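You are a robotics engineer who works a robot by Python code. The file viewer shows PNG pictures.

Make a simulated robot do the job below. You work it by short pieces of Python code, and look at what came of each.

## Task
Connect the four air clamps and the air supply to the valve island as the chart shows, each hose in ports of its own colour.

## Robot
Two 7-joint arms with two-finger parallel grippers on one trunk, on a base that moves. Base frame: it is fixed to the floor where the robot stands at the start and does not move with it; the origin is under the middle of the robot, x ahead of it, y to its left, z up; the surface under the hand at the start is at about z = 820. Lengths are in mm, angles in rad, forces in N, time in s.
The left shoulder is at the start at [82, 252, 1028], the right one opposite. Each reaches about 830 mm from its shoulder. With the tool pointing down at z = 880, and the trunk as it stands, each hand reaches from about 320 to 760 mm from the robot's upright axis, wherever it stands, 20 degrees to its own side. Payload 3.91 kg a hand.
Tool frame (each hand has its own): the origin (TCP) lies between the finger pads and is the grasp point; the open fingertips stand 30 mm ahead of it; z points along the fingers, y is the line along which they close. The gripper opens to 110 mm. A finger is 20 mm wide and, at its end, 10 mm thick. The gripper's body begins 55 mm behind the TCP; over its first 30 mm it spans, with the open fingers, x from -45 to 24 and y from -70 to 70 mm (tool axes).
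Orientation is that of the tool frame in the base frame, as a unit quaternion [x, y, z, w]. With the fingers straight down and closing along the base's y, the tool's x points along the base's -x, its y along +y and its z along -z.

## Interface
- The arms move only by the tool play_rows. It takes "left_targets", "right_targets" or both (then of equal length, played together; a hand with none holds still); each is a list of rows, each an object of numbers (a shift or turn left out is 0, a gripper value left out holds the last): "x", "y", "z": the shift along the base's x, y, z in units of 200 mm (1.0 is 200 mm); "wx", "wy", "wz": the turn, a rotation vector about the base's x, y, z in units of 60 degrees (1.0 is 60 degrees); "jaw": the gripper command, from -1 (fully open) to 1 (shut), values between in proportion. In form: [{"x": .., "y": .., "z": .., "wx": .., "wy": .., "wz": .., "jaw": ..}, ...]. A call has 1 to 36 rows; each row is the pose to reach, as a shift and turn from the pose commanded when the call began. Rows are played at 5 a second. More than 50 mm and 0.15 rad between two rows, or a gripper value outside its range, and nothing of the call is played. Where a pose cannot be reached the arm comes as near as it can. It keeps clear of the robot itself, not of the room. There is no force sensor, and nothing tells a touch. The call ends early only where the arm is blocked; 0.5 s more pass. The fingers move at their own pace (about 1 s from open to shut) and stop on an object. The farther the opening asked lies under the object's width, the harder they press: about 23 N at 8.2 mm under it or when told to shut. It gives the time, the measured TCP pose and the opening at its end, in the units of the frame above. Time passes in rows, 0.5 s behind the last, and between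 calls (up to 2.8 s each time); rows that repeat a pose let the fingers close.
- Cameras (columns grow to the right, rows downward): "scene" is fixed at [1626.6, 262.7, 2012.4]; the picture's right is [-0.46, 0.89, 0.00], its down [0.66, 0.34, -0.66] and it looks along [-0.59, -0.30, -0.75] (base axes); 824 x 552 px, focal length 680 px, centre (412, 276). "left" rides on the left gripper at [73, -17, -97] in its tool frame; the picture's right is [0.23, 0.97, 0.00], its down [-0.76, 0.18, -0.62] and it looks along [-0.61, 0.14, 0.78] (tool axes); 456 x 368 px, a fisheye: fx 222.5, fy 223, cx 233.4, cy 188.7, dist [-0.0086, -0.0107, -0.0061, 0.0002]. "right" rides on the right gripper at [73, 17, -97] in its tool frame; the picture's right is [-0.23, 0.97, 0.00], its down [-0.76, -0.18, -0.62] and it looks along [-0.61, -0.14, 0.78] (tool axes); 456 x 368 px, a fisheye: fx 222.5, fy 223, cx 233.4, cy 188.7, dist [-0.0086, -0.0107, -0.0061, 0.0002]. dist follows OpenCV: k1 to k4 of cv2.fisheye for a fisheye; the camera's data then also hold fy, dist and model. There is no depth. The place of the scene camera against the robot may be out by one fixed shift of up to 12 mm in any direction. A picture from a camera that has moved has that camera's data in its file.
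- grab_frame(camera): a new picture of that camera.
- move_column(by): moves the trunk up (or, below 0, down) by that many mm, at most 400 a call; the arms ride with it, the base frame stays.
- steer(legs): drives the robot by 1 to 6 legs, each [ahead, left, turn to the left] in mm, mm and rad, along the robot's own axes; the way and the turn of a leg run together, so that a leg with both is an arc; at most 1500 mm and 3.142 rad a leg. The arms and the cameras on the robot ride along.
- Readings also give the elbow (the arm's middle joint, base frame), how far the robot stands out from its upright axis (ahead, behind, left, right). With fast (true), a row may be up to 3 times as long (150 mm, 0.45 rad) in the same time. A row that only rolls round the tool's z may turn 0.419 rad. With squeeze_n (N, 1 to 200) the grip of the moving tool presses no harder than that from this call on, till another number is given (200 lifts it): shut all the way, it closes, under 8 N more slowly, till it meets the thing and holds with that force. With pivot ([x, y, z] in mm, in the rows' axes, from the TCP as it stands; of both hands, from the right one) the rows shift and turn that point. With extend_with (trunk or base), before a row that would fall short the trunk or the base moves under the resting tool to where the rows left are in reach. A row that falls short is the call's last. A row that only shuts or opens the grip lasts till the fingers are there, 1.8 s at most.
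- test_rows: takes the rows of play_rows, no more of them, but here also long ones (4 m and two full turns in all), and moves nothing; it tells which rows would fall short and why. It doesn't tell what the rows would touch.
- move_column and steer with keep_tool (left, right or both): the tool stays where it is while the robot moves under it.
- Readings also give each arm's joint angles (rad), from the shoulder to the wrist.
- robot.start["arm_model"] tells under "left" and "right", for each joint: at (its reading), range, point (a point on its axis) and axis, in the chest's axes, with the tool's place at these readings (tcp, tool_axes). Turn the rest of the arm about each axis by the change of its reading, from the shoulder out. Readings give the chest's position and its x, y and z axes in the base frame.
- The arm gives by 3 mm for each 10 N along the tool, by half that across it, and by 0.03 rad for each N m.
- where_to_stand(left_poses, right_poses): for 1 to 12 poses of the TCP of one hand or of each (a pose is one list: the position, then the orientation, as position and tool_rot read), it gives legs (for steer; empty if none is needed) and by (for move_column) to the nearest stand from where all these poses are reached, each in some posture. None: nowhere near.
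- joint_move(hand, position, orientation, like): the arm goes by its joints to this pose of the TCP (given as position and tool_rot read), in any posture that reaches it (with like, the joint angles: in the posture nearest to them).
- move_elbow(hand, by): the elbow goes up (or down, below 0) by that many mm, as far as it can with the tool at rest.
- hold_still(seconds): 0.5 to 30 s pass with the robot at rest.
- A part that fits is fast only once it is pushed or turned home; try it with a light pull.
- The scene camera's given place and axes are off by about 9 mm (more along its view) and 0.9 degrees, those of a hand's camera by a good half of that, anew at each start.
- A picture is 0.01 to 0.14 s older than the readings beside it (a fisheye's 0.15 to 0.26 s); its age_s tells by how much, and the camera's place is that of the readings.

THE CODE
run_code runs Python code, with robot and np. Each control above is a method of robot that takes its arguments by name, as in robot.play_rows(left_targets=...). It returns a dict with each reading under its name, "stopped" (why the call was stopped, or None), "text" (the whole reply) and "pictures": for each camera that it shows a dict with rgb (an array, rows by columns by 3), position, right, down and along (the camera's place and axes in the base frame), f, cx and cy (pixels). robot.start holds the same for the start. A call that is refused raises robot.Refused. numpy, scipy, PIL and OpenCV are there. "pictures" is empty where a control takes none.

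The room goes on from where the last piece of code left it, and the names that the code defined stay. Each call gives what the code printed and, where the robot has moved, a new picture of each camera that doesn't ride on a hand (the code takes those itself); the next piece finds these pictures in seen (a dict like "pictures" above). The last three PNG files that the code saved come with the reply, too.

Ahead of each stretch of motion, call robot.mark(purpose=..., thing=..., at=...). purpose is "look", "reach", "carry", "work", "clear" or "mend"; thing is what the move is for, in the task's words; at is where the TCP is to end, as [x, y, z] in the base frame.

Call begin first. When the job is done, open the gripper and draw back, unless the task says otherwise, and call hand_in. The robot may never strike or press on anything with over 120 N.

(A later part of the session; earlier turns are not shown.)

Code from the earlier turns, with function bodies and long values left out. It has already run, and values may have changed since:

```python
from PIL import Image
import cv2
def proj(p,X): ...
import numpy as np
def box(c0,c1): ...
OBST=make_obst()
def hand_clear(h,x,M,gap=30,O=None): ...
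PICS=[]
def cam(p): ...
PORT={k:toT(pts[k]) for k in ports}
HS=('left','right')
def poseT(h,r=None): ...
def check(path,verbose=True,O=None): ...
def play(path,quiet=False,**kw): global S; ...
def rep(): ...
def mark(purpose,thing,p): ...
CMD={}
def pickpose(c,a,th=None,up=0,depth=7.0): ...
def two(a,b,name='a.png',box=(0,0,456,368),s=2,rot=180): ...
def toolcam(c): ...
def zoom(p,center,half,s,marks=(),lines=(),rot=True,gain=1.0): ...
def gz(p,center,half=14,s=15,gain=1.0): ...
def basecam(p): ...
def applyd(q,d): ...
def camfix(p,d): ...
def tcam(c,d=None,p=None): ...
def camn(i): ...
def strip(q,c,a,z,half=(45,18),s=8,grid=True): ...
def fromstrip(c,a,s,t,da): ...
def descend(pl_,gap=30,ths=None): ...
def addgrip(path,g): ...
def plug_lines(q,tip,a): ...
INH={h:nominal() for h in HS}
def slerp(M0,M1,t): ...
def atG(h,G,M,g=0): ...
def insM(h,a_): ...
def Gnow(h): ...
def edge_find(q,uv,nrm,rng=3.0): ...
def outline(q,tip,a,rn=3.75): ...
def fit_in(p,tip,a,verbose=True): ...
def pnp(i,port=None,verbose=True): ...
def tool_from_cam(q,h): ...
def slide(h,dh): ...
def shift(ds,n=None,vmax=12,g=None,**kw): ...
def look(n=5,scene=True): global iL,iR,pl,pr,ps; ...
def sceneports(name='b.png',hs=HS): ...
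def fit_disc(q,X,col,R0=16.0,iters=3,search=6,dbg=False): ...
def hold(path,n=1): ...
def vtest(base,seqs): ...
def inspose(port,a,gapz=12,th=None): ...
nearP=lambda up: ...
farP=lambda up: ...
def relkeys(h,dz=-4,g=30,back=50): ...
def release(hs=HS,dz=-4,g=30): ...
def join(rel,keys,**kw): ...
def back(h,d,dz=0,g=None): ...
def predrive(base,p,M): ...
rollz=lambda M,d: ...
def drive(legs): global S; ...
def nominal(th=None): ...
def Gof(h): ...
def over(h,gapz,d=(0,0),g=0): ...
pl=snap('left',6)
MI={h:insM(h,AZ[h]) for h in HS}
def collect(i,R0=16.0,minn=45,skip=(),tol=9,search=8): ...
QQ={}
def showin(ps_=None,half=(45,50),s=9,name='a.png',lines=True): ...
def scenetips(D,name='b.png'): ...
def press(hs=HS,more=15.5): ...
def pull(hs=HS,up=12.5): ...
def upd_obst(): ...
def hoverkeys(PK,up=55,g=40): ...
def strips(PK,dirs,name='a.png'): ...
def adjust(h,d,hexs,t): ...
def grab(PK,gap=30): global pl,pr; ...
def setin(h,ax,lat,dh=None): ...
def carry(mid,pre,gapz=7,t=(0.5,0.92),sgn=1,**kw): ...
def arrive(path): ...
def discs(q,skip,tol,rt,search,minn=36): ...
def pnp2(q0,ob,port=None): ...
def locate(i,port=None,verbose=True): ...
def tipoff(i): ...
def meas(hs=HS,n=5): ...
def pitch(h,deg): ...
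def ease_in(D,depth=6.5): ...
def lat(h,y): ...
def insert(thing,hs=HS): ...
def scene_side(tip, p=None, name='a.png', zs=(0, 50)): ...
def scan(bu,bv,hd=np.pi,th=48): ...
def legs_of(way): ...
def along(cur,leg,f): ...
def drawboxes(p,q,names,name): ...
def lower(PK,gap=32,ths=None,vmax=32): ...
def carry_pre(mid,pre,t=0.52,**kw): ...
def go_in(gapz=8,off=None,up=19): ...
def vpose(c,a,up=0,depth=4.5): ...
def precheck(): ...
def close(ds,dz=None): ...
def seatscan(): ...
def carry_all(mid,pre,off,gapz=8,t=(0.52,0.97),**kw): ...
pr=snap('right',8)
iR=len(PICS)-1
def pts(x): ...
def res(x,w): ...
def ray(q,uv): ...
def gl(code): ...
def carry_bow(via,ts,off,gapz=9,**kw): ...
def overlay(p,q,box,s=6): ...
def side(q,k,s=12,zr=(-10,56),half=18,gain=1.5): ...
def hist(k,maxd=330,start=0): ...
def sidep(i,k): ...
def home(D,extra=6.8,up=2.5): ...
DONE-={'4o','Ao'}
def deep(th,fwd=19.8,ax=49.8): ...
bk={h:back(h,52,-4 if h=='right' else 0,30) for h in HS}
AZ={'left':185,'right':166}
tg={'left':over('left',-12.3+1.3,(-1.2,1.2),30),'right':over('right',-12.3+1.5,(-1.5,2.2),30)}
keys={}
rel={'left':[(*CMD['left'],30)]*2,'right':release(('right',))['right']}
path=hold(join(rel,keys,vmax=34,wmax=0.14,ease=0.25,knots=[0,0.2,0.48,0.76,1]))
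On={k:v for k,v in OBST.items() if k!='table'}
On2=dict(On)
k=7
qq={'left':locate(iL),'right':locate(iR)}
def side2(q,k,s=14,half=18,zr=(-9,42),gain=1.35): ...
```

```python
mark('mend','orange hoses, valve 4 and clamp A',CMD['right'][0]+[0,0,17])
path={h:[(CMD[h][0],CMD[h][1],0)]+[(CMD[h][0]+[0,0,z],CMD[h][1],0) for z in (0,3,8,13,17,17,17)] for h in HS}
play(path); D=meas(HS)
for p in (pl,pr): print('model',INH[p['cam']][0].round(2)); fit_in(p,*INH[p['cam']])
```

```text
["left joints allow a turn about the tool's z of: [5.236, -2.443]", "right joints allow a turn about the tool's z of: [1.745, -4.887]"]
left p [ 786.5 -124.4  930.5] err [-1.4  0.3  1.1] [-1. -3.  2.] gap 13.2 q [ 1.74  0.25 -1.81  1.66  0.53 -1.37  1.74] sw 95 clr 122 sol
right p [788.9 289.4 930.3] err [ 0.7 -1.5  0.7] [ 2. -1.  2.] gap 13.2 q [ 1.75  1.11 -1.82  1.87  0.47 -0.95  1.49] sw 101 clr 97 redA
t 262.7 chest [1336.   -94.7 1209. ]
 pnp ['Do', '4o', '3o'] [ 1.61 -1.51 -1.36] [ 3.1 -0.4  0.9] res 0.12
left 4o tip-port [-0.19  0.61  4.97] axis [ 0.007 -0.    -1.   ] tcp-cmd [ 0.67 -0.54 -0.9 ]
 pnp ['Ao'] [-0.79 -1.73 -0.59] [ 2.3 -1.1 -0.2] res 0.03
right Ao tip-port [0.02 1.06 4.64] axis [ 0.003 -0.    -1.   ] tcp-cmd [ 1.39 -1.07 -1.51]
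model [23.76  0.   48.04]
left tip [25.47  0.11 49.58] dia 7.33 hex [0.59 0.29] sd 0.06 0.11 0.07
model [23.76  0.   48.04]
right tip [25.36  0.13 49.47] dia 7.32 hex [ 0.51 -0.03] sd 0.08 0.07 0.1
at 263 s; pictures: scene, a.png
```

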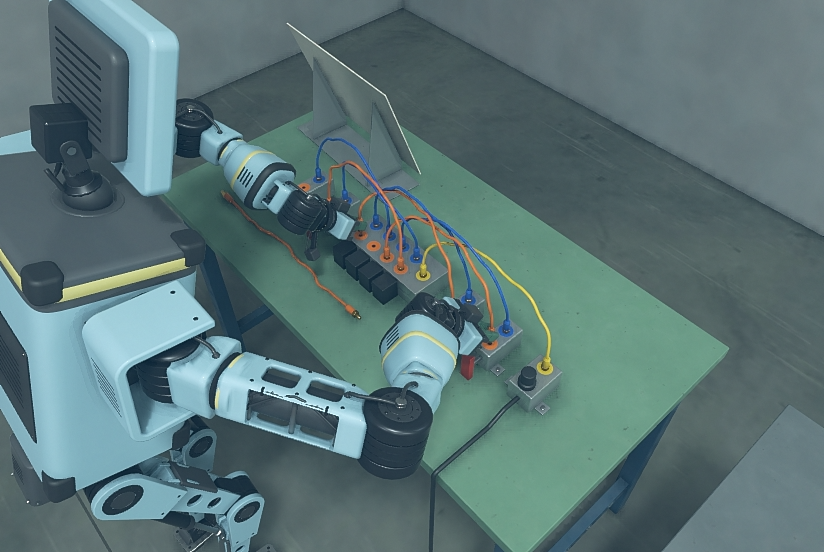

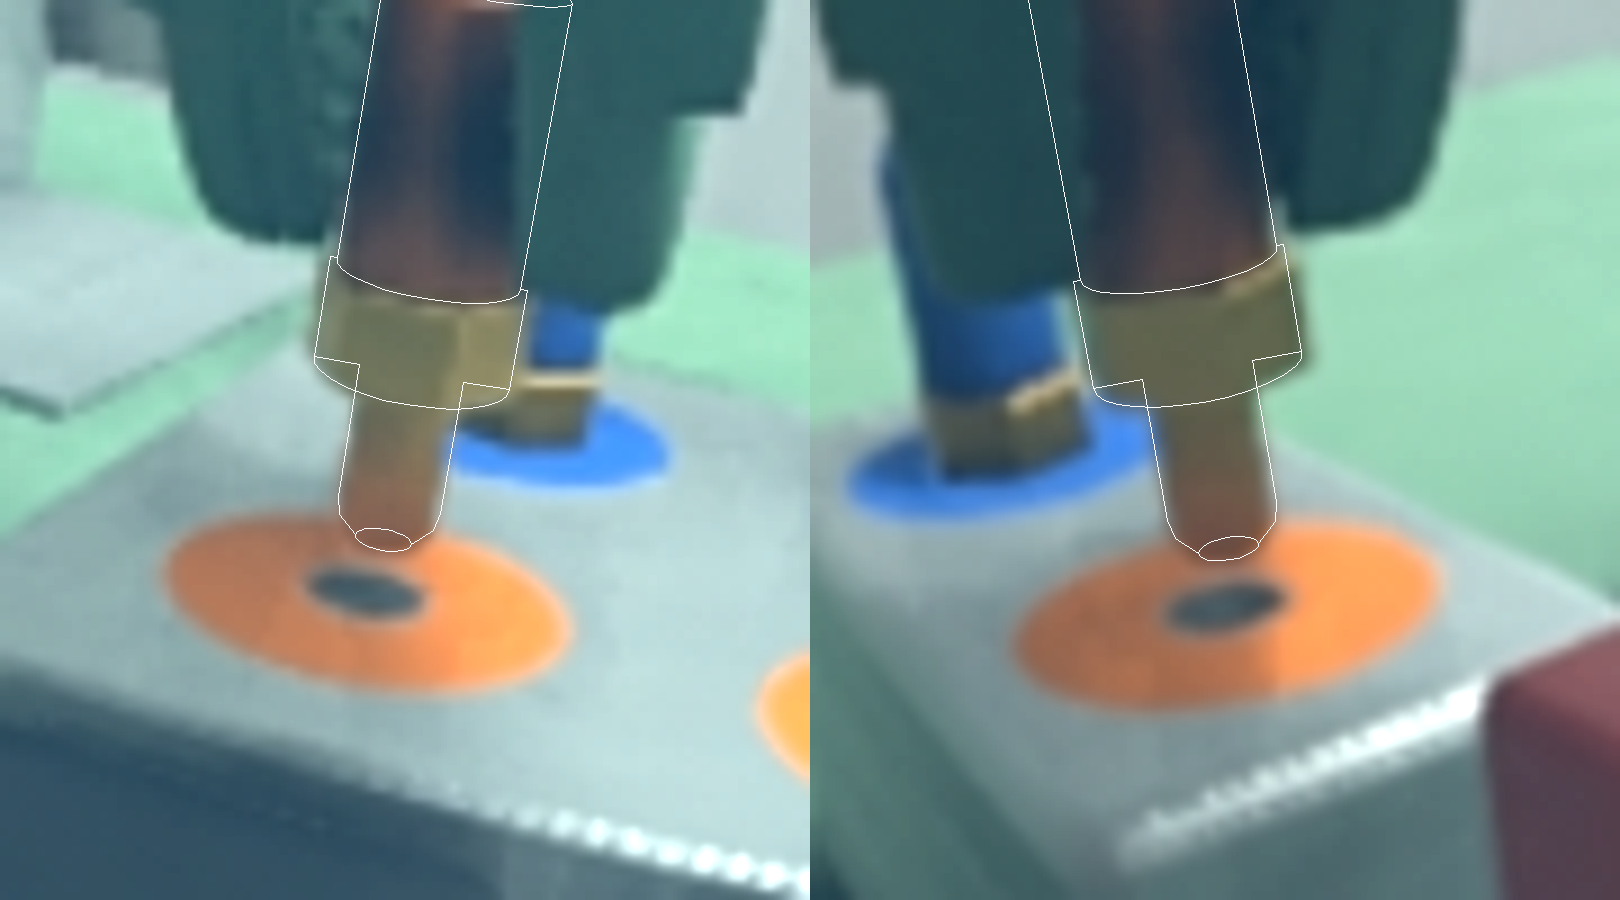

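```python
for h in HS: tip,a_=INH[h]; INH[h]=(tip+0.6*a_,a_)
D={h:tipoff(i) for h,i in (('left',iL),('right',iR))}
mark('work','orange hoses, valve 4 and clamp A',over('right',-14)[0])
D0={h:D[h].copy() for h in HS}; Z0={h:CMD[h][0][2] for h in HS}
D=ease_in(D,depth=8)
def cmddepth(h): return D0[h][2]+CMD[h][0][2]-Z0[h]
print('cmd depth',[round(cmddepth(h),1) for h in HS])
path=shift({h:[0,0,-17.5-cmddepth(h)] for h in HS},n=3,vmax=5.5,ease=0.2); play(hold(path,2)); D=meas(HS)
print('cmd depth',[round(cmddepth(h),1) for h in HS])
```

```text
pnp ['Do', '4o', '3o'] [ 1.61 -1.51 -1.36] [ 3.1 -0.4  0.9] res 0.12
left 4o tip-port [-0.19  0.61  4.37] axis [ 0.007 -0.    -1.   ] tcp-cmd [ 0.67 -0.54 -0.9 ]
 pnp ['Ao'] [-0.79 -1.73 -0.59] [ 2.3 -1.1 -0.2] res 0.03
right Ao tip-port [0.02 1.06 4.04] axis [ 0.003 -0.    -1.   ] tcp-cmd [ 1.39 -1.07 -1.51]
["left joints allow a turn about the tool's z of: [5.236, -2.443]", "right joints allow a turn about the tool's z of: [3.316, -4.887]"]
 pnp ['4o', '3o'] [ 0.86 -0.98 -2.36] [2.  1.  0.6] res 0.07
left 4o tip-port [ 0.97  0.27 -6.74] axis [ 0.002 -0.001 -1.   ] tcp-cmd [ 1.88 -0.23  0.26]
 pnp ['Ao'] [-0.34 -1.05 -0.31] [ 1.4 -0.5 -0.1] res 0.02
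right Ao tip-port [-1.93  0.91 -6.29] axis [-0.005  0.004 -1.   ] tcp-cmd [-0.16 -0.42  0.03]
cmd depth [np.float64(-8.0), np.float64(-8.0)]
["left joints allow a turn about the tool's z of: [5.236, -2.443]", "right joints allow a turn about the tool's z of: [3.316, -4.887]"]
left p [ 788.9 -123.5  914.8] err [0.7 1.8 7.2] [-2. 13.  3.] gap 13.2 q [ 1.71  0.24 -1.82  1.63  0.48 -1.36  1.76] sw 95 clr 107 sol
right p [788.8 288.7 914.4] err [ 0.5 -1.1  6.3] [ 9. 17.  1.] gap 13.2 q [ 1.72  1.09 -1.85  1.84  0.4  -0.93  1.56] sw 103 clr 82 redA
t 266.2 chest [1338.7  -95.1 1209. ]
 pnp ['4o', '3o'] [ 1.2  -1.41 -0.74] [1.9 1.3 1.3] res 0.03
left 4o tip-port [  0.94   0.31 -10.06] axis [-0.011 -0.002 -1.   ] tcp-cmd [ 2.48 -0.11  6.19]
 pnp ['Ao'] [-0.18 -1.43 -0.34] [ 1.8 -0.3  0. ] res 0.01
right Ao tip-port [ -1.76   0.56 -10.89] axis [-0.016  0.008 -1.   ] tcp-cmd [ 0.58 -0.95  4.68]
cmd depth [np.float64(-17.5), np.float64(-17.5)]
at 266 s; pictures: scene, a.png
```

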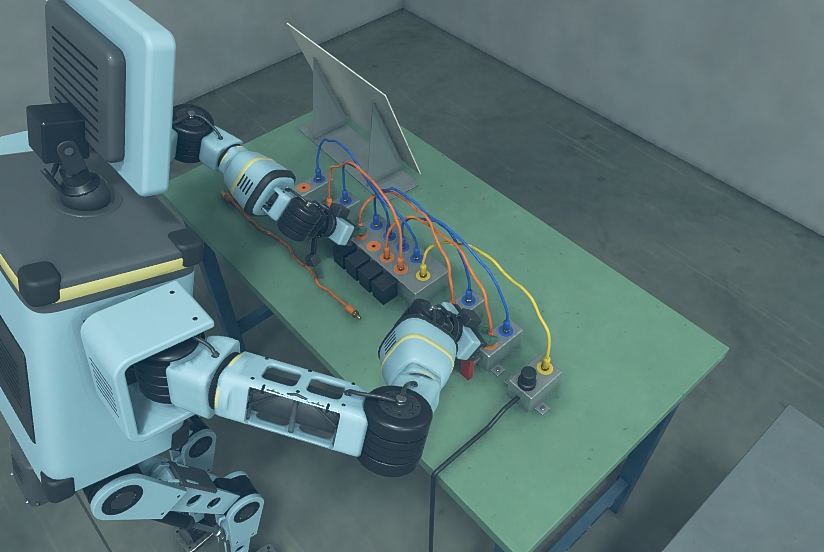

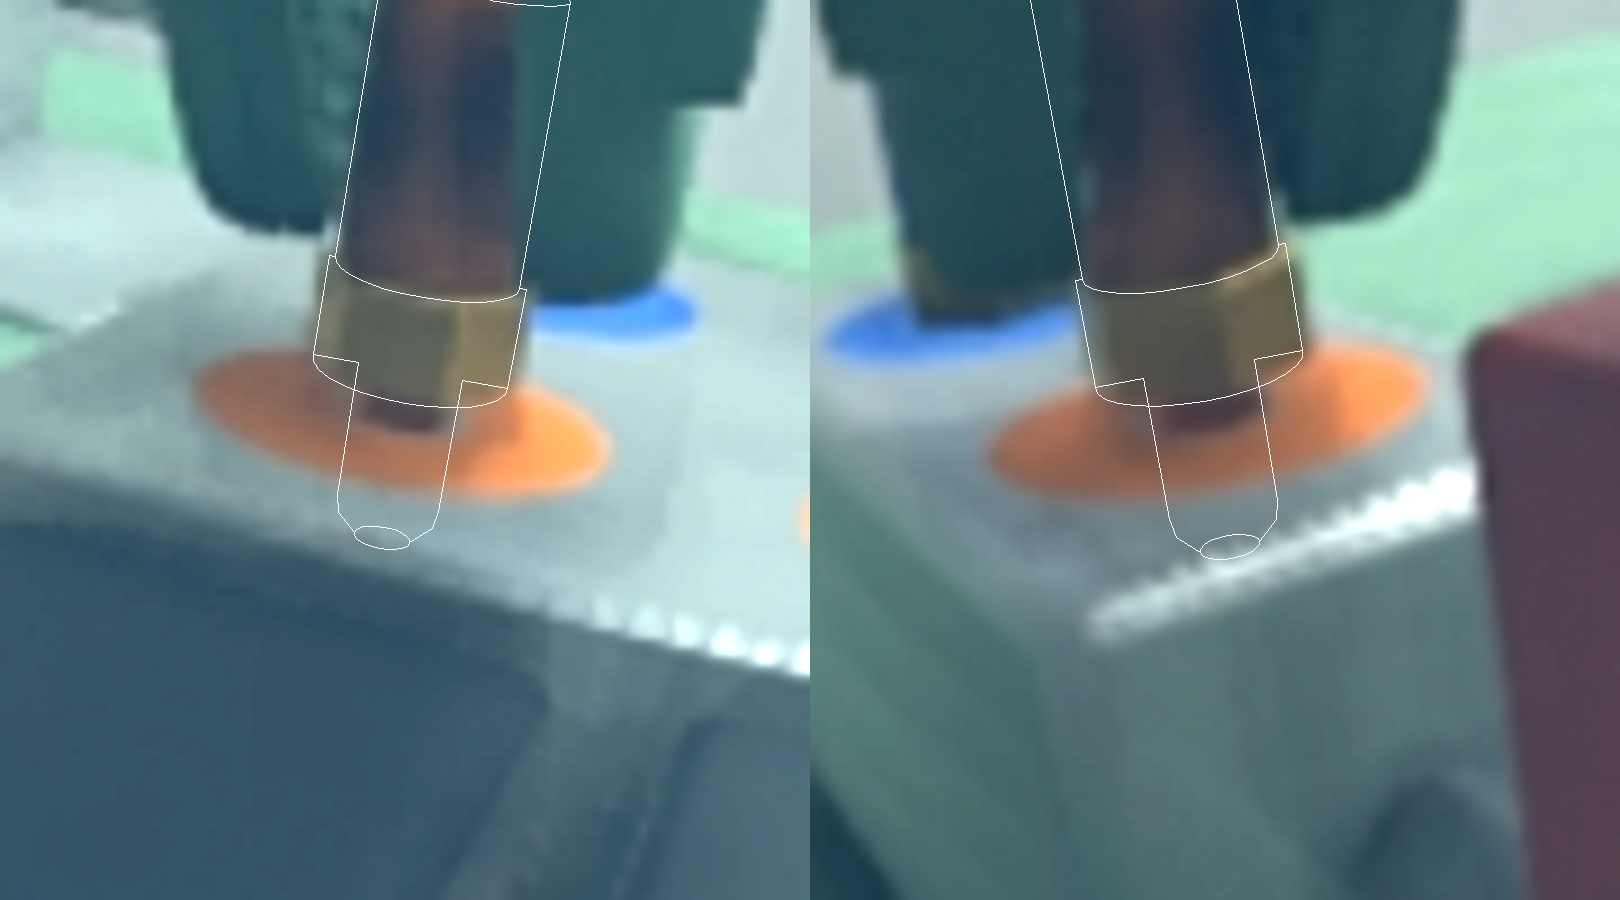

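```python
path=shift({h:[0,0,-25-cmddepth(h)] for h in HS},n=3,vmax=5.5,ease=0.2); play(hold(path,2)); D=meas(HS)
print('cmd depth',[round(cmddepth(h),1) for h in HS])
Image.fromarray(np.hstack([side2(QQ['left'],k_,s=11) for k_ in ('4o','2o')]+[side2(QQ['right'],k_,s=11) for k_ in ('Ao','Bo')])).save('b.png')
```

```text
["left joints allow a turn about the tool's z of: [5.236, -2.269]", "right joints allow a turn about the tool's z of: [3.316, -4.887]"]
left p [ 787.7 -124.5  910. ] err [-0.4  0.8  9.9] [-1. 17.  2.] gap 13.2 q [ 1.7   0.24 -1.82  1.62  0.46 -1.35  1.76] sw 94 clr 102 sol
right p [788.  288.1 910.3] err [-0.2 -1.7  9.7] [ 7. 22.  2.] gap 13.2 q [ 1.71  1.08 -1.84  1.83  0.39 -0.93  1.57] sw 103 clr 78 redA
t 267.3 chest [1338.3  -95.5 1209.1]
 pnp ['4o', '3o'] [ 1.27 -1.28 -2.61] [2.2 1.3 1.3] res 0.07
left 4o tip-port [  0.99   0.3  -14.17] axis [-0.015 -0.001 -1.   ] tcp-cmd [ 2.75 -0.18  9.49]
 pnp ['Ao'] [-0.58 -2.32 -0.44] [ 2.5 -0.8 -0.1] res 0.03
right Ao tip-port [ -2.11   0.53 -14.99] axis [-0.02   0.006 -1.   ] tcp-cmd [ 0.39 -0.9   8.03]
cmd depth [np.float64(-25.0), np.float64(-25.0)]
at 267 s; pictures: scene, a.png, b.png
```

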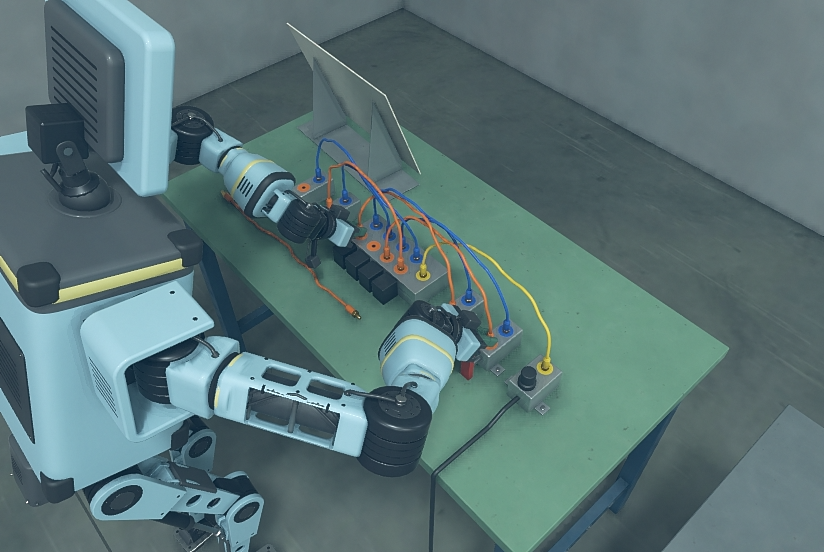

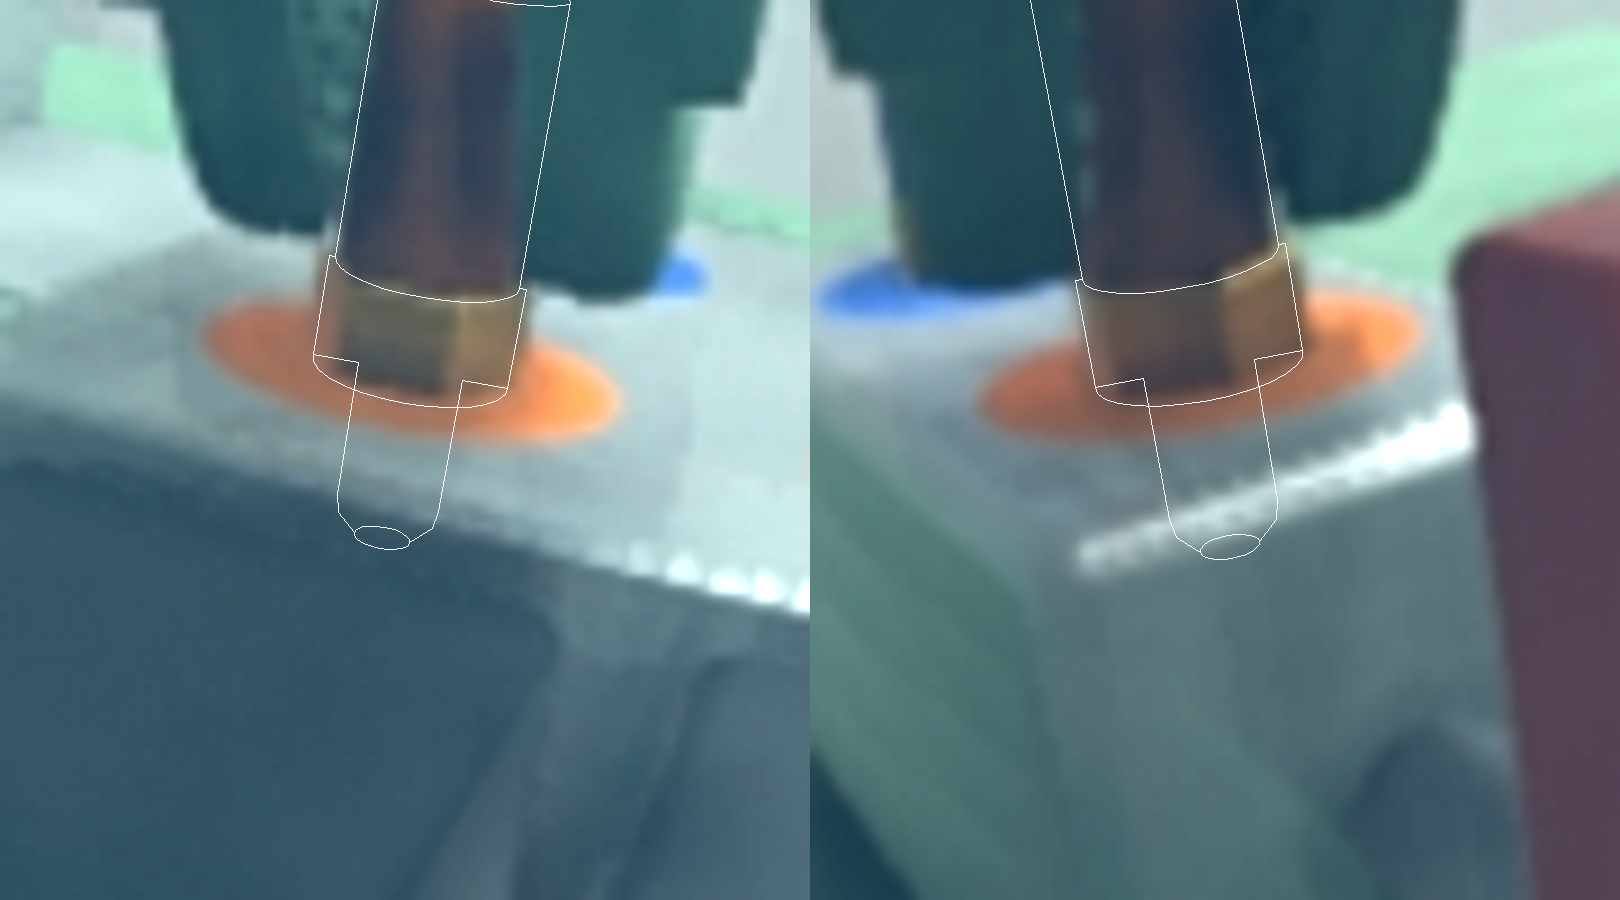

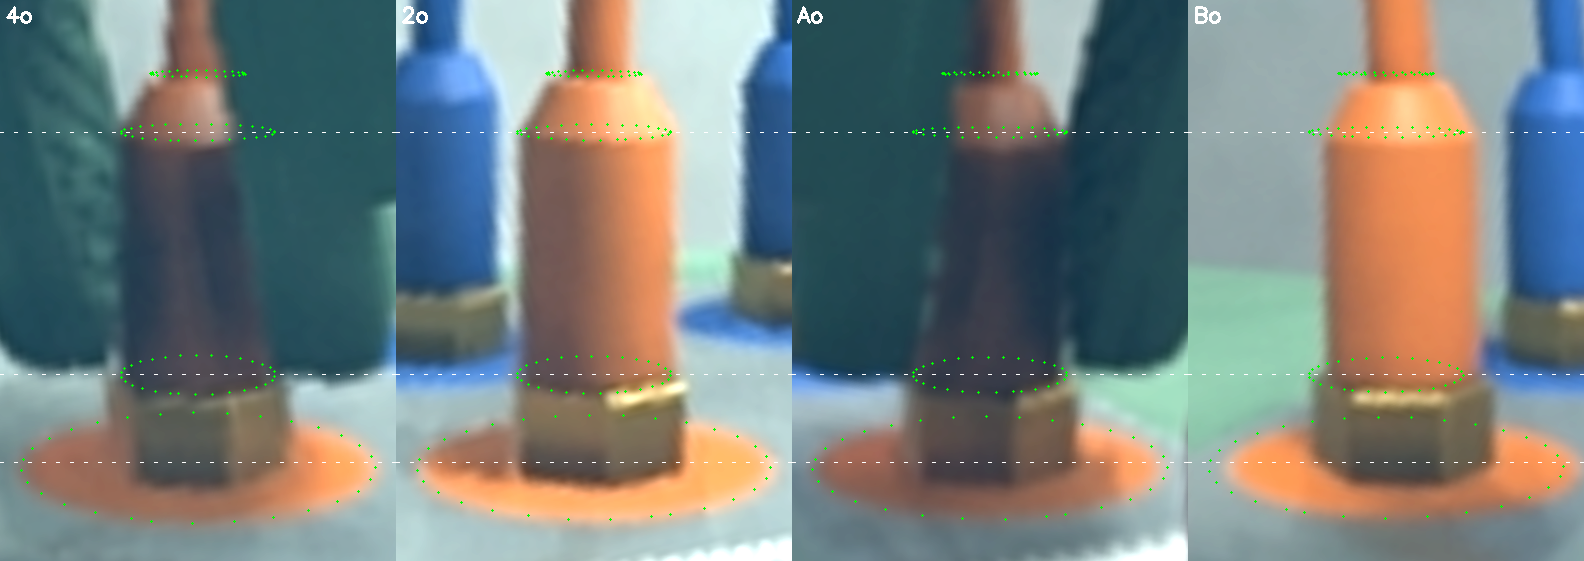

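```python
D=pull(HS,{h:poseT(h)[0][2]-CMD[h][0][2]+4.5 for h in HS})
S=robot.hold_still(seconds=0.9); rep(); D=meas(HS)
Image.fromarray(np.hstack([side2(QQ['left'],k_,s=11) for k_ in ('4o','2o')]+[side2(QQ['right'],k_,s=11) for k_ in ('Ao','Bo')])).save('b.png')
```

```text
["left joints allow a turn about the tool's z of: [5.236, -2.443]", "right joints allow a turn about the tool's z of: [3.316, -4.887]"]
 pnp ['4o', '3o'] [ 0.79 -1.17 -2.1 ] [1.9 0.7 1.3] res 0.06
left 4o tip-port [  1.31   0.3  -14.06] axis [ 0.012  0.002 -1.   ] tcp-cmd [ 1.7  -0.43 -4.26]
 pnp ['Ao'] [ 0.   -2.26 -0.4 ] [ 2.4 -0.   0.1] res 0.03
right Ao tip-port [ -2.23   0.67 -15.21] axis [ 0.008  0.001 -1.   ] tcp-cmd [-1.12 -0.48 -5.81]
left p [ 787.2 -125.1  910.6] err [-0.9  0.2 -3.9] [  3. -10.  -3.] gap 13.2 q [ 1.72  0.25 -1.82  1.64  0.5  -1.35  1.75] sw 95 clr 105 sol
right p [787.1 289.6 910.2] err [-1.1 -0.2 -4.6] [ 2. -6.  2.] gap 13.2 q [ 1.73  1.09 -1.84  1.84  0.44 -0.94  1.53] sw 103 clr 80 redA
t 268.3 chest [1334.4  -95.4 1208.7]
left p [ 786.4 -124.6  912.8] err [-1.8  0.7 -1.7] [  1. -11.  -3.] gap 13.2 q [ 1.72  0.25 -1.82  1.63  0.51 -1.35  1.75] sw 95 clr 107 sol
right p [788.3 289.3 912.7] err [ 0.1 -0.5 -2.1] [ 3. -9. -1.] gap 13.2 q [ 1.73  1.09 -1.84  1.84  0.44 -0.94  1.53] sw 103 clr 80 redA
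t 269.2 chest [1334.6  -94.4 1209.2]
 pnp ['4o', '3o'] [ 1.32 -1.47 -2.42] [2.4 1.3 1.4] res 0.07
left 4o tip-port [  0.97   0.32 -12.44] axis [ 0.013  0.001 -1.   ] tcp-cmd [ 1.33 -0.33 -2.64]
 pnp ['Ao'] [ 0.07 -2.01 -0.38] [2.3 0.1 0.1] res 0.03
right Ao tip-port [ -0.65   0.03 -14.09] axis [ 0.012  0.002 -1.   ] tcp-cmd [ 0.29 -1.18 -4.64]
at 269 s; pictures: scene, a.png, b.png
```

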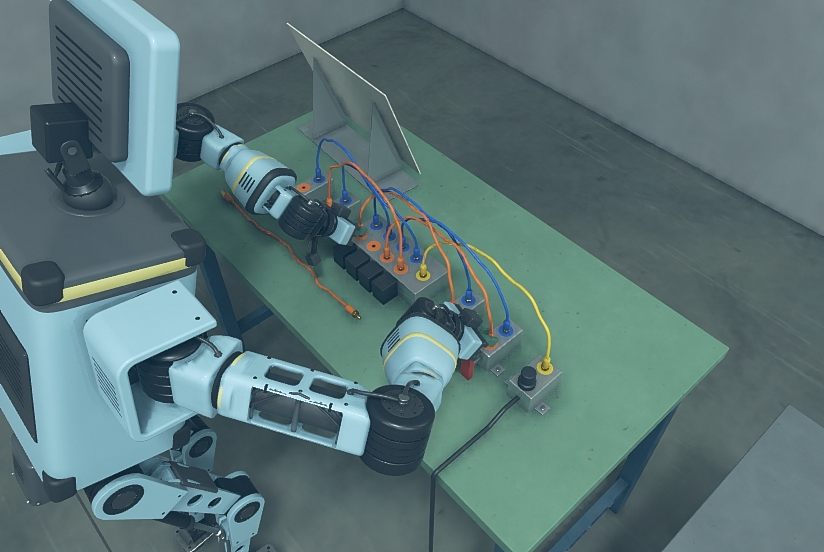

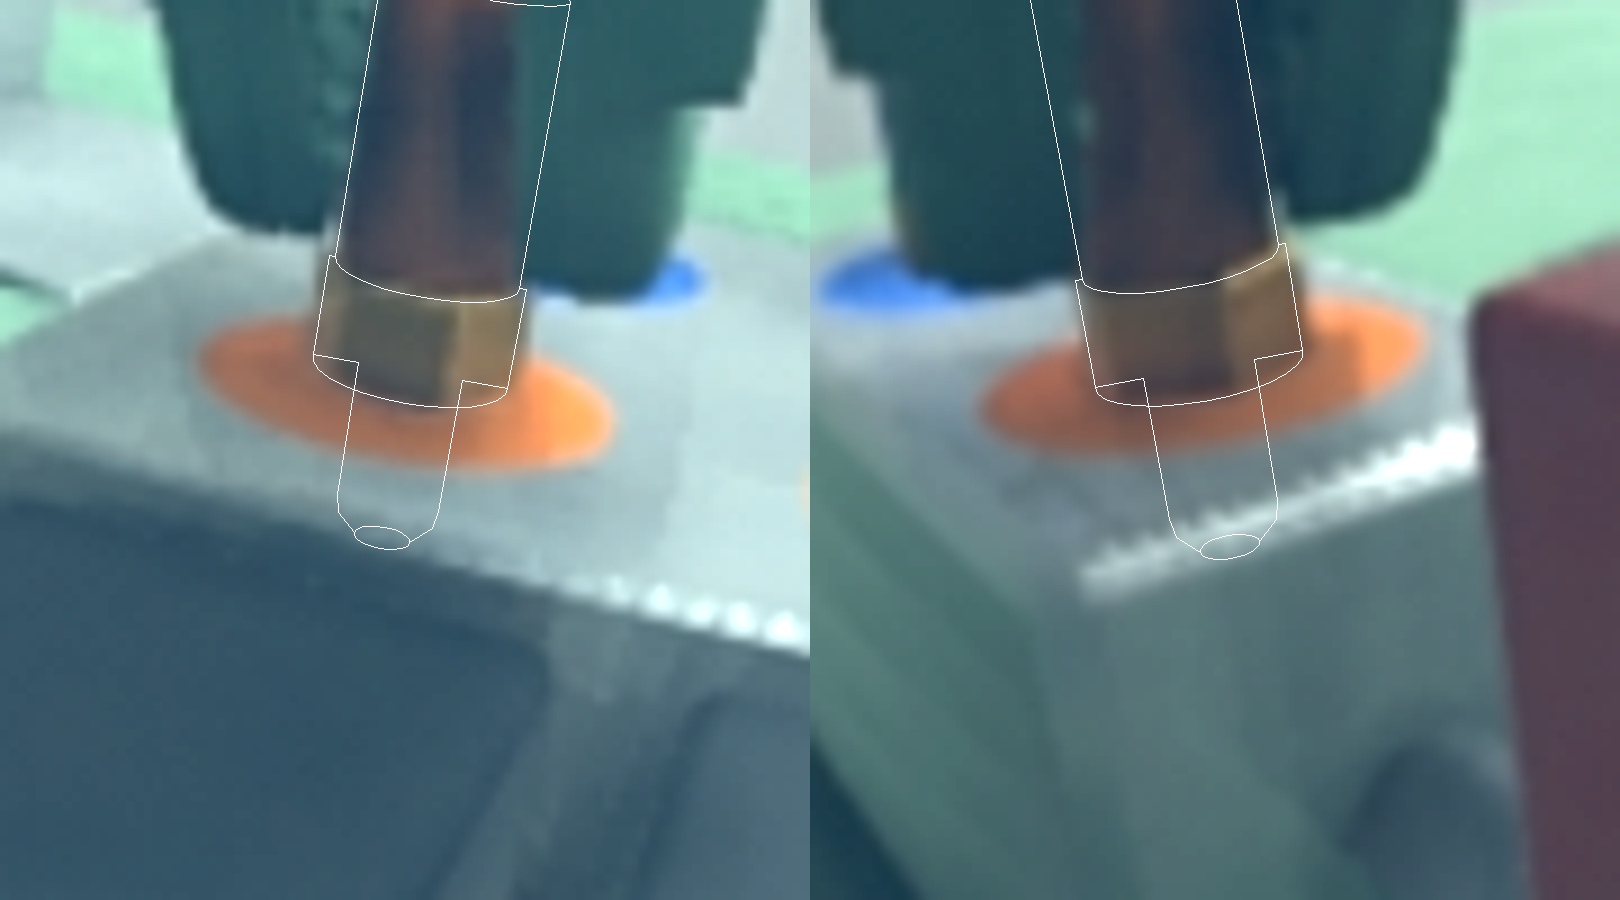

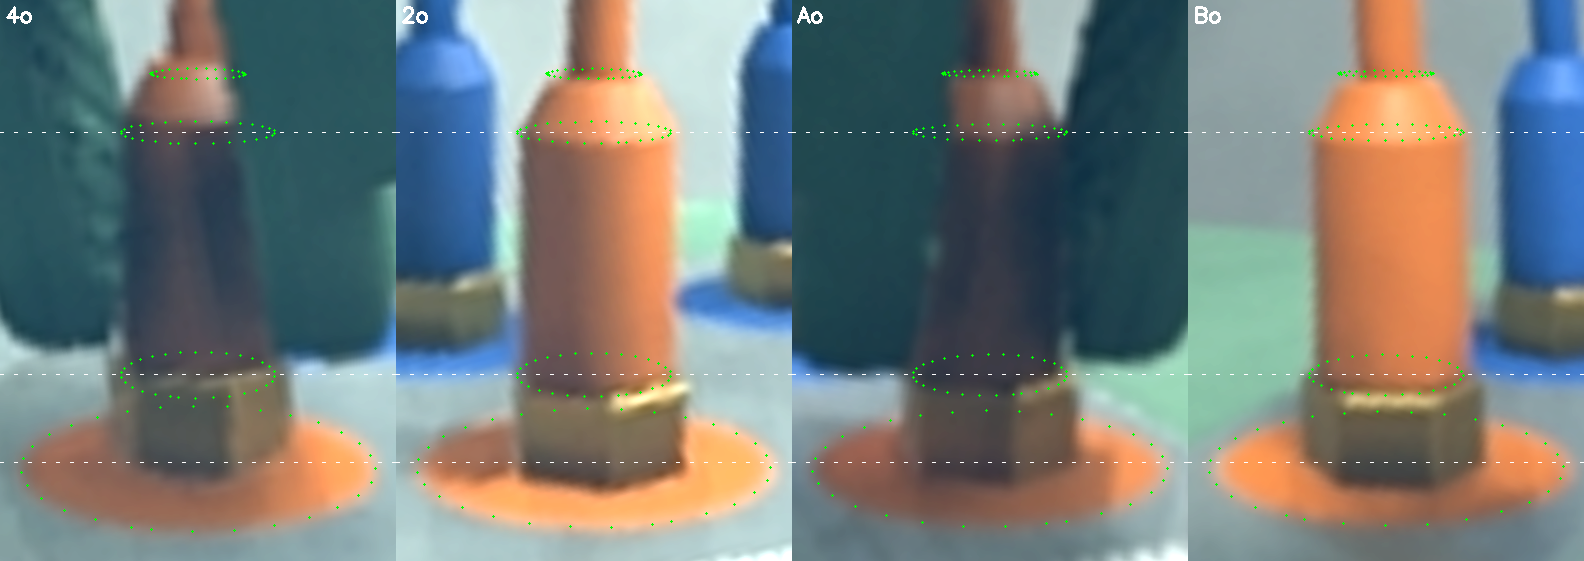

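```python
import inspect
D=meas(); rep()
for h in HS: print(h, CMD[h][0].round(2), poseT(h)[0].round(2), INH[h][0].round(2), INH[h][1].round(3))
from PIL import Image
Image.fromarray(np.hstack([pl['rgb'],pr['rgb']])).resize((1824,736),Image.LANCZOS).save('a.png')
print(S['text'][:2500])
```

```text
pnp ['4o', '3o'] [ 1.31 -1.48 -2.38] [2.4 1.3 1.4] res 0.07
left 4o tip-port [  0.93   0.32 -12.45] axis [ 0.013  0.001 -1.   ] tcp-cmd [ 1.28 -0.33 -2.65]
 pnp ['Ao'] [ 0.07 -2.01 -0.38] [2.3 0.1 0.1] res 0.03
right Ao tip-port [ -0.65   0.03 -14.08] axis [ 0.012  0.002 -1.   ] tcp-cmd [ 0.29 -1.18 -4.63]
left p [ 786.4 -124.6  912.8] err [-1.8  0.7 -1.7] [  1. -11.  -3.] gap 13.2 q [ 1.72  0.25 -1.82  1.63  0.51 -1.35  1.75] sw 95 clr 107 sol
right p [788.3 289.3 912.7] err [ 0.1 -0.5 -2.1] [ 3. -9. -1.] gap 13.2 q [ 1.73  1.09 -1.84  1.84  0.44 -0.94  1.53] sw 103 clr 80 redA
t 269.2 chest [1334.6  -94.4 1209.2]
left [ 788.13 -125.28  914.5 ] [ 786.38 -124.55  912.8 ] [24.21  0.   48.44] [0.743 0.    0.669]
right [788.22 289.78 914.8 ] [788.32 289.27 912.7 ] [24.21  0.   48.44] [0.743 0.    0.669]
clock: 269.2
left_position: [692.6, -392.7, 912.8]
left_tool_rot: [0.907, -0.125, -0.398, -0.055]
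left_finger_gap: 13.2
left_joint angles: [1.716, 0.248, -1.822, 1.634, 0.506, -1.351, 1.752]
left_elbow: [792.8, -723.9, 1132.5]
right_position: [839.7, -5.9, 912.7]
right_tool_rot: [0.874, -0.271, -0.384, -0.122]
right_finger_gap: 13.2
right_joint angles: [1.726, 1.086, -1.843, 1.84, 0.44, -0.937, 1.529]
right_elbow: [1222.1, 5.0, 1162.7]
trunk travel left (down, up): [-459.0, 55.0]
robot x, y, heading: [1236.4, -566.3, 2.784]
stands out: [604.0, 280.0, 370.0, 607.0]
chest position: [1216.5, -556.9, 1209.2]
chest axes: [[-0.8844, 0.3313, -0.3287], [-0.351, -0.9364, 0.0007], [-0.3075, 0.116, 0.9444]]
at 269 s; pictures: a.png
```

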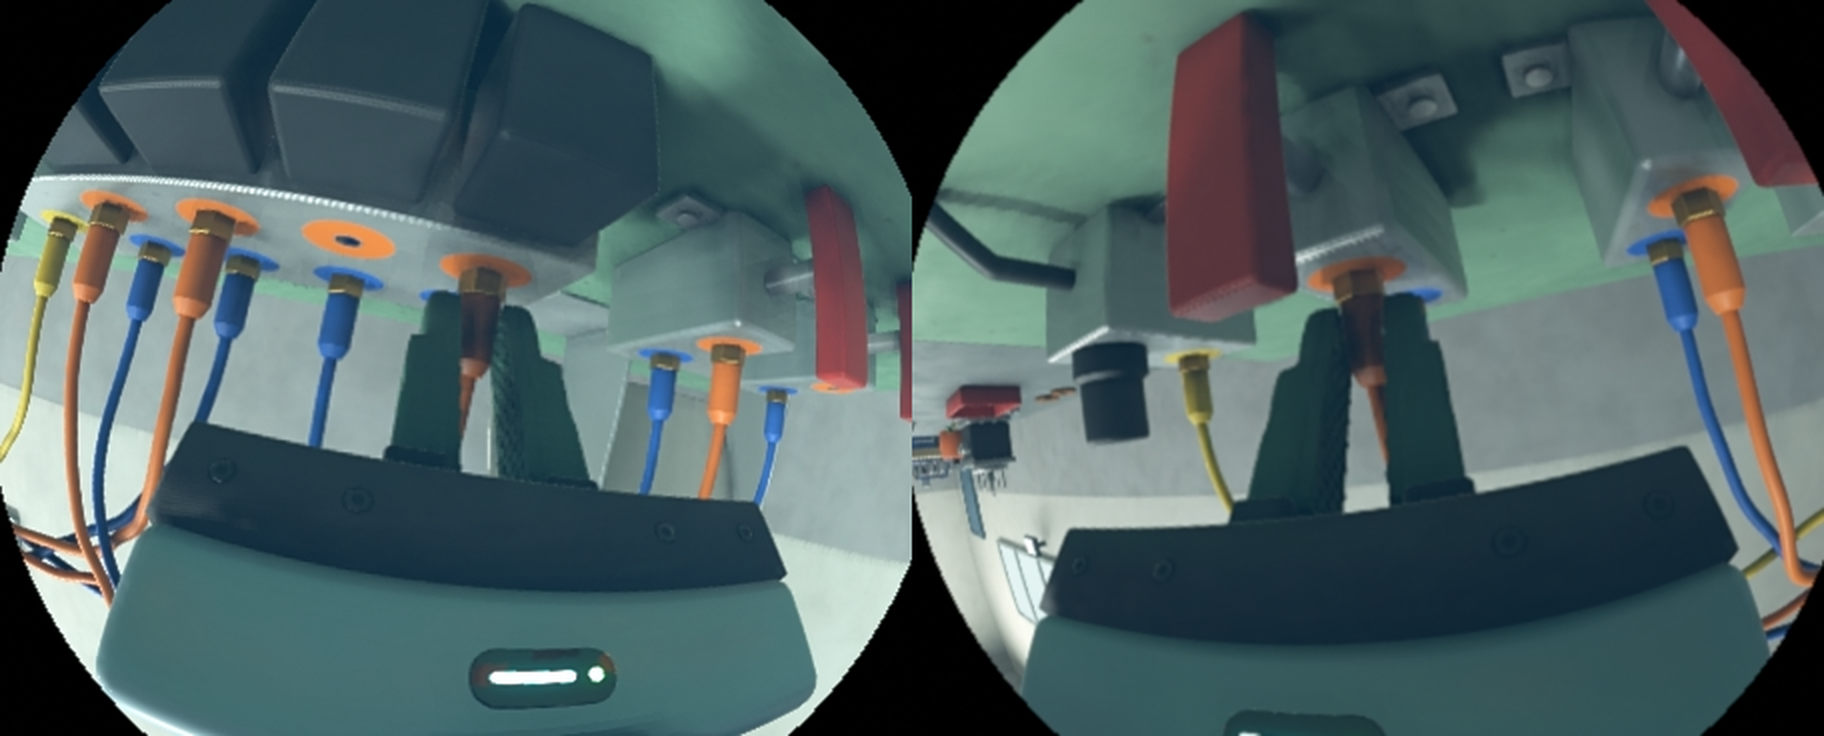

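```python
for h,i in (('left',iL),('right',iR)):
    q0=cam(PICS[i]); x,M=tool_from_cam(q0,h); print(h,'reading now - cmd',(x-CMD[h][0]).round(2))
ims=[side2(QQ['left'],'4o',s=14),side2(QQ['left'],'2o',s=14),side2(QQ['right'],'Ao',s=14)]
Image.fromarray(np.hstack(ims)).save('a.png')
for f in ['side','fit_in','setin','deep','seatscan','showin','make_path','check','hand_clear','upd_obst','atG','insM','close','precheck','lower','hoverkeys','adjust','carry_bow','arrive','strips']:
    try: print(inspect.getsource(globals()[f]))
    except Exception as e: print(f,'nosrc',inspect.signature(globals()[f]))
```

```text
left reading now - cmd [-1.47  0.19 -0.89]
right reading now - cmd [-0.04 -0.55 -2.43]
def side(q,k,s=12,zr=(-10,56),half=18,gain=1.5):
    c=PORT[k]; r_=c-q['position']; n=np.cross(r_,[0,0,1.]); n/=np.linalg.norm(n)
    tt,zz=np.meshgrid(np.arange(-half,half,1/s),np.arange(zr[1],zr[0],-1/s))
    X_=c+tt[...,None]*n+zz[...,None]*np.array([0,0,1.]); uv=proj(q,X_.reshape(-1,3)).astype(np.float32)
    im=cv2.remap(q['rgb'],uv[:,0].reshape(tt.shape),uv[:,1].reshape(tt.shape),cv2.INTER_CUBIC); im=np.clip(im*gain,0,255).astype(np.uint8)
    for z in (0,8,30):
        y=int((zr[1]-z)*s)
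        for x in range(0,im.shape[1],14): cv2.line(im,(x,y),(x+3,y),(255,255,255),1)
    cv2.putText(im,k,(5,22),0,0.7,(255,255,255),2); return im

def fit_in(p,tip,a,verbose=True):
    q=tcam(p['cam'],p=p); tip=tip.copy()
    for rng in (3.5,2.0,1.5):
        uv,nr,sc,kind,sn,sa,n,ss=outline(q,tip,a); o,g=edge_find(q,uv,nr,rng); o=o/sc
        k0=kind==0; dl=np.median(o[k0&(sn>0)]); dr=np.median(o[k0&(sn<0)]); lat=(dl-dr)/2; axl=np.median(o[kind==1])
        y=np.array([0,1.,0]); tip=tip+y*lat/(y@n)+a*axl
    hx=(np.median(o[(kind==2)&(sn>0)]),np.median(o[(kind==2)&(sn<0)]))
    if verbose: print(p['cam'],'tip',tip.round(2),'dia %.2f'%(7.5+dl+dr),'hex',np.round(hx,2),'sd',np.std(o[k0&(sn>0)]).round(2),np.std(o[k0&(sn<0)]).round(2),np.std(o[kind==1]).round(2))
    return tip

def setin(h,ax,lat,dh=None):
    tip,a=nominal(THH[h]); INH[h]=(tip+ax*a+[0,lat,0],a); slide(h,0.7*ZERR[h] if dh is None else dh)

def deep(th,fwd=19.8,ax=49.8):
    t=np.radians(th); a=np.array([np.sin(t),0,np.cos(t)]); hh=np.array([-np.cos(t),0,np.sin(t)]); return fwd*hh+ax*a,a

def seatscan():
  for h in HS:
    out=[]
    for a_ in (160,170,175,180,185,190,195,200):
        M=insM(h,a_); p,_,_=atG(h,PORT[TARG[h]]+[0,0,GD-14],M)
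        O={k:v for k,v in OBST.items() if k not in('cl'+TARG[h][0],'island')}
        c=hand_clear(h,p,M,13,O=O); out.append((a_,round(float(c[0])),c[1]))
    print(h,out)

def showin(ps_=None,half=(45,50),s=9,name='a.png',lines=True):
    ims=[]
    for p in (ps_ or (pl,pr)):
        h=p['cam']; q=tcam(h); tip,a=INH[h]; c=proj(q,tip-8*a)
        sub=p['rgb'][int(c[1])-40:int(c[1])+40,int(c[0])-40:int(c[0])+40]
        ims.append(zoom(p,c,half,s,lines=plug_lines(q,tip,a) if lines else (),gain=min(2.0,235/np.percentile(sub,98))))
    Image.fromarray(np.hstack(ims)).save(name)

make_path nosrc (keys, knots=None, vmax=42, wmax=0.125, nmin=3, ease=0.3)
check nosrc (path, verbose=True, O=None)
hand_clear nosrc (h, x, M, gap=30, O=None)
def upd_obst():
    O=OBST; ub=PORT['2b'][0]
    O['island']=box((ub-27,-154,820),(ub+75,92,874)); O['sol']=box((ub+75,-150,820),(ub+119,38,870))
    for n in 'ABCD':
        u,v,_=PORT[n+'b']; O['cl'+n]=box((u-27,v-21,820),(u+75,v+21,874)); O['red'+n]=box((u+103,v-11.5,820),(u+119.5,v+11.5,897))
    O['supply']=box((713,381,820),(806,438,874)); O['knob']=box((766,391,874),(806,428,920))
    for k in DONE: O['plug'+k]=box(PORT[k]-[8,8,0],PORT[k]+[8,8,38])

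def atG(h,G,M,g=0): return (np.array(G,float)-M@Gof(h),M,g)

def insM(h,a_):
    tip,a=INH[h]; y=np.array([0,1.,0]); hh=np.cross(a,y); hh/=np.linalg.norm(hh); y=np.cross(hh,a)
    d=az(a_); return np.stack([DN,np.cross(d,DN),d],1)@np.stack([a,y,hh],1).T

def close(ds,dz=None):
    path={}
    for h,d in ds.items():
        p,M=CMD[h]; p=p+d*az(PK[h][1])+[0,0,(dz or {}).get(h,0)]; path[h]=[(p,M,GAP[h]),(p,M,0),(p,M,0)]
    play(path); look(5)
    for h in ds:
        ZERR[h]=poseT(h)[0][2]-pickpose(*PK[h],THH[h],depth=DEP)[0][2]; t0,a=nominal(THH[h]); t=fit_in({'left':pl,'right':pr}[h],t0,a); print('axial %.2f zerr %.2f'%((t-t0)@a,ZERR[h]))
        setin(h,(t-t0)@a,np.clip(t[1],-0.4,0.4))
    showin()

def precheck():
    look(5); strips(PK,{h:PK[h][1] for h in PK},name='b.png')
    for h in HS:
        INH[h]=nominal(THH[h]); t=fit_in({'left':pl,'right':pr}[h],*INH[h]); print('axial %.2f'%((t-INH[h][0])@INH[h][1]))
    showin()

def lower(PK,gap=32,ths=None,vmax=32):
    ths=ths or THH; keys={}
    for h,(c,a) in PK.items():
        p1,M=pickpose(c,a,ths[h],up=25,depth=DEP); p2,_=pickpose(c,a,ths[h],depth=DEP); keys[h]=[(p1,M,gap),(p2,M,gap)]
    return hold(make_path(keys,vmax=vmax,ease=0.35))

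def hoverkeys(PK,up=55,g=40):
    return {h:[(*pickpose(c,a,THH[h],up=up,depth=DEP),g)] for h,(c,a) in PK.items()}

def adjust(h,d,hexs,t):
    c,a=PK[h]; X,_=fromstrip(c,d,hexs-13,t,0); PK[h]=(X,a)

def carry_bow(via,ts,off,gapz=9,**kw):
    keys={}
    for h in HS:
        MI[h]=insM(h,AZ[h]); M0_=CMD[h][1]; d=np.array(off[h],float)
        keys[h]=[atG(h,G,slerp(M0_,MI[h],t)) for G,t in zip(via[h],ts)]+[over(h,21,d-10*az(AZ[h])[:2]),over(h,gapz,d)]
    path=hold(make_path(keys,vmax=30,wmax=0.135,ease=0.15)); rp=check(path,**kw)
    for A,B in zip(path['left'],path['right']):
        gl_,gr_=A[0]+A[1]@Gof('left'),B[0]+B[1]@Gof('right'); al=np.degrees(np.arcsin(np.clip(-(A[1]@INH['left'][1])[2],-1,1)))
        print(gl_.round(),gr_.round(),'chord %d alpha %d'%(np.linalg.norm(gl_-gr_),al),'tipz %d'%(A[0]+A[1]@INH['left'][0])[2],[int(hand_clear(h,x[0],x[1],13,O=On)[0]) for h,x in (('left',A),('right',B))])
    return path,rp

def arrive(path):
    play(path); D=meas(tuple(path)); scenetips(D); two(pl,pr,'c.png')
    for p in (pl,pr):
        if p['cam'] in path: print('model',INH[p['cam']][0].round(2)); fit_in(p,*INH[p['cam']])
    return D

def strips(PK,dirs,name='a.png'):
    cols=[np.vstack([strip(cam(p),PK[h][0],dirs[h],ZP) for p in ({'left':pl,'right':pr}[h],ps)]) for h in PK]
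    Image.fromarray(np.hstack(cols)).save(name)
at 269 s; pictures: a.png
```

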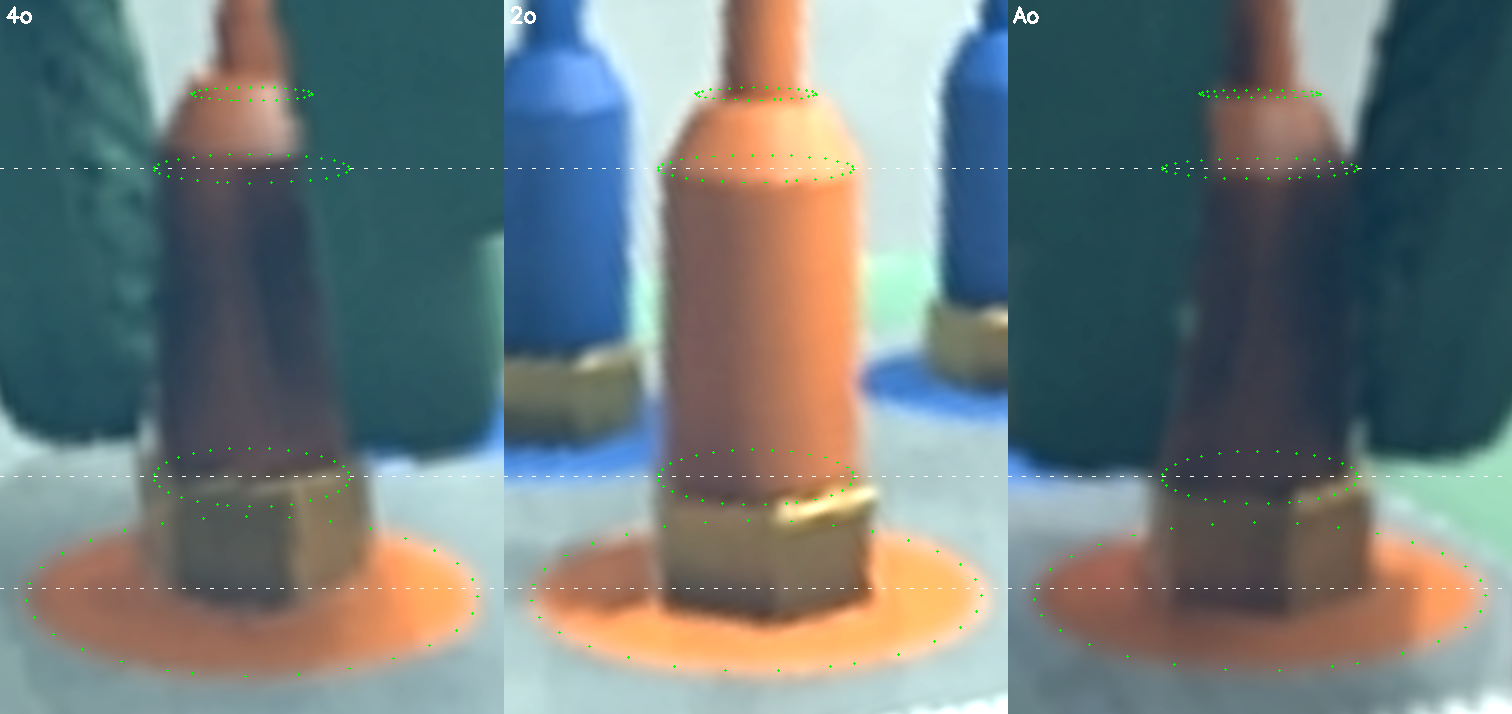

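```python
for i in range(len(PICS)-16,len(PICS)):
    p=PICS[i]
    if p['cam']=='scene': continue
    x,M=tool_from_cam(cam(p),p['cam']); print(i,p['cam'],x.round(2),[ (k,p[k]) for k in p if k in('t','clock','age_s')], list(p.keys()) if i==len(PICS)-2 else '')
```

```text
300 left [ 789.52 -124.56  915.57] [('age_s', 0.243)] 
301 right [788.44 289.05 914.43] [('age_s', 0.245)] 
303 left [ 787.96 -125.    911.17] [('age_s', 0.215)] 
304 right [788.02 288.91 911.31] [('age_s', 0.251)] 
306 left [ 787.51 -125.63  911.58] [('age_s', 0.22)] 
307 right [786.73 289.91 911.47] [('age_s', 0.222)] 
309 left [ 786.66 -125.09  913.61] [('age_s', 0.224)] 
310 right [788.18 289.23 912.37] [('age_s', 0.227)] 
312 left [ 786.66 -125.09  913.61] [('age_s', 0.224)] 
313 right [788.18 289.23 912.37] [('age_s', 0.227)] ['position', 'right', 'down', 'along', 'f', 'cx', 'cy', 'fy', 'dist', 'model', 'age_s', 'rgb', 'cam', 'tag', 'r', 'S']
at 269 s; pictures: none, as the robot has not moved
```

```python
def crop(p,c,half=(38,50),s=7,gain=1.6):
    x0,y0=int(c[0])-half[0],int(c[1])-half[1]
    im=p['rgb'][y0:y0+2*half[1],x0:x0+2*half[0]]
    im=cv2.resize(im,None,fx=s,fy=s,interpolation=cv2.INTER_CUBIC); im=np.clip(im*gain,0,255).astype(np.uint8)
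    for y in range(0,im.shape[0],35):
        for x in range(0,im.shape[1],12): im[y,x:x+2]=255
    return im
rows=[]
for h,idx in (('left',(303,306,312)),('right',(304,307,313))):
    q=tcam(h); tip,a=INH[h]; c=proj(q,tip-24*a)
    rows.append(np.hstack([crop(PICS[i],c,half=(38,42)) for i in idx]))
    for i in idx: 
        print(i,PICS[i]['tag'],PICS[i]['S']['clock'] if isinstance(PICS[i]['S'],dict) else '', end=' '); tipoff(i)
Image.fromarray(np.vstack(rows)).save('a.png')
```

```text
303  267.3  pnp ['4o', '3o'] [ 1.27 -1.28 -2.61] [2.2 1.3 1.3] res 0.07
left 4o tip-port [  0.99   0.3  -14.17] axis [-0.015 -0.001 -1.   ] tcp-cmd [ 2.75 -0.18 -4.93]
306  268.3  pnp ['4o', '3o'] [ 0.79 -1.17 -2.1 ] [1.9 0.7 1.3] res 0.06
left 4o tip-port [  1.31   0.3  -14.06] axis [ 0.012  0.002 -1.   ] tcp-cmd [ 1.7  -0.43 -4.26]
312  269.2  pnp ['4o', '3o'] [ 1.31 -1.48 -2.38] [2.4 1.3 1.4] res 0.07
left 4o tip-port [  0.93   0.32 -12.45] axis [ 0.013  0.001 -1.   ] tcp-cmd [ 1.28 -0.33 -2.65]
304  267.3  pnp ['Ao'] [-0.58 -2.32 -0.44] [ 2.5 -0.8 -0.1] res 0.03
right Ao tip-port [ -2.11   0.53 -14.99] axis [-0.02   0.006 -1.   ] tcp-cmd [ 0.39 -0.9  -6.16]
307  268.3  pnp ['Ao'] [ 0.   -2.26 -0.4 ] [ 2.4 -0.   0.1] res 0.03
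right Ao tip-port [ -2.23   0.67 -15.21] axis [ 0.008  0.001 -1.   ] tcp-cmd [-1.12 -0.48 -5.81]
313  269.2  pnp ['Ao'] [ 0.07 -2.01 -0.38] [2.3 0.1 0.1] res 0.03
right Ao tip-port [ -0.65   0.03 -14.08] axis [ 0.012  0.002 -1.   ] tcp-cmd [ 0.29 -1.18 -4.63]
at 269 s; pictures: a.png
```

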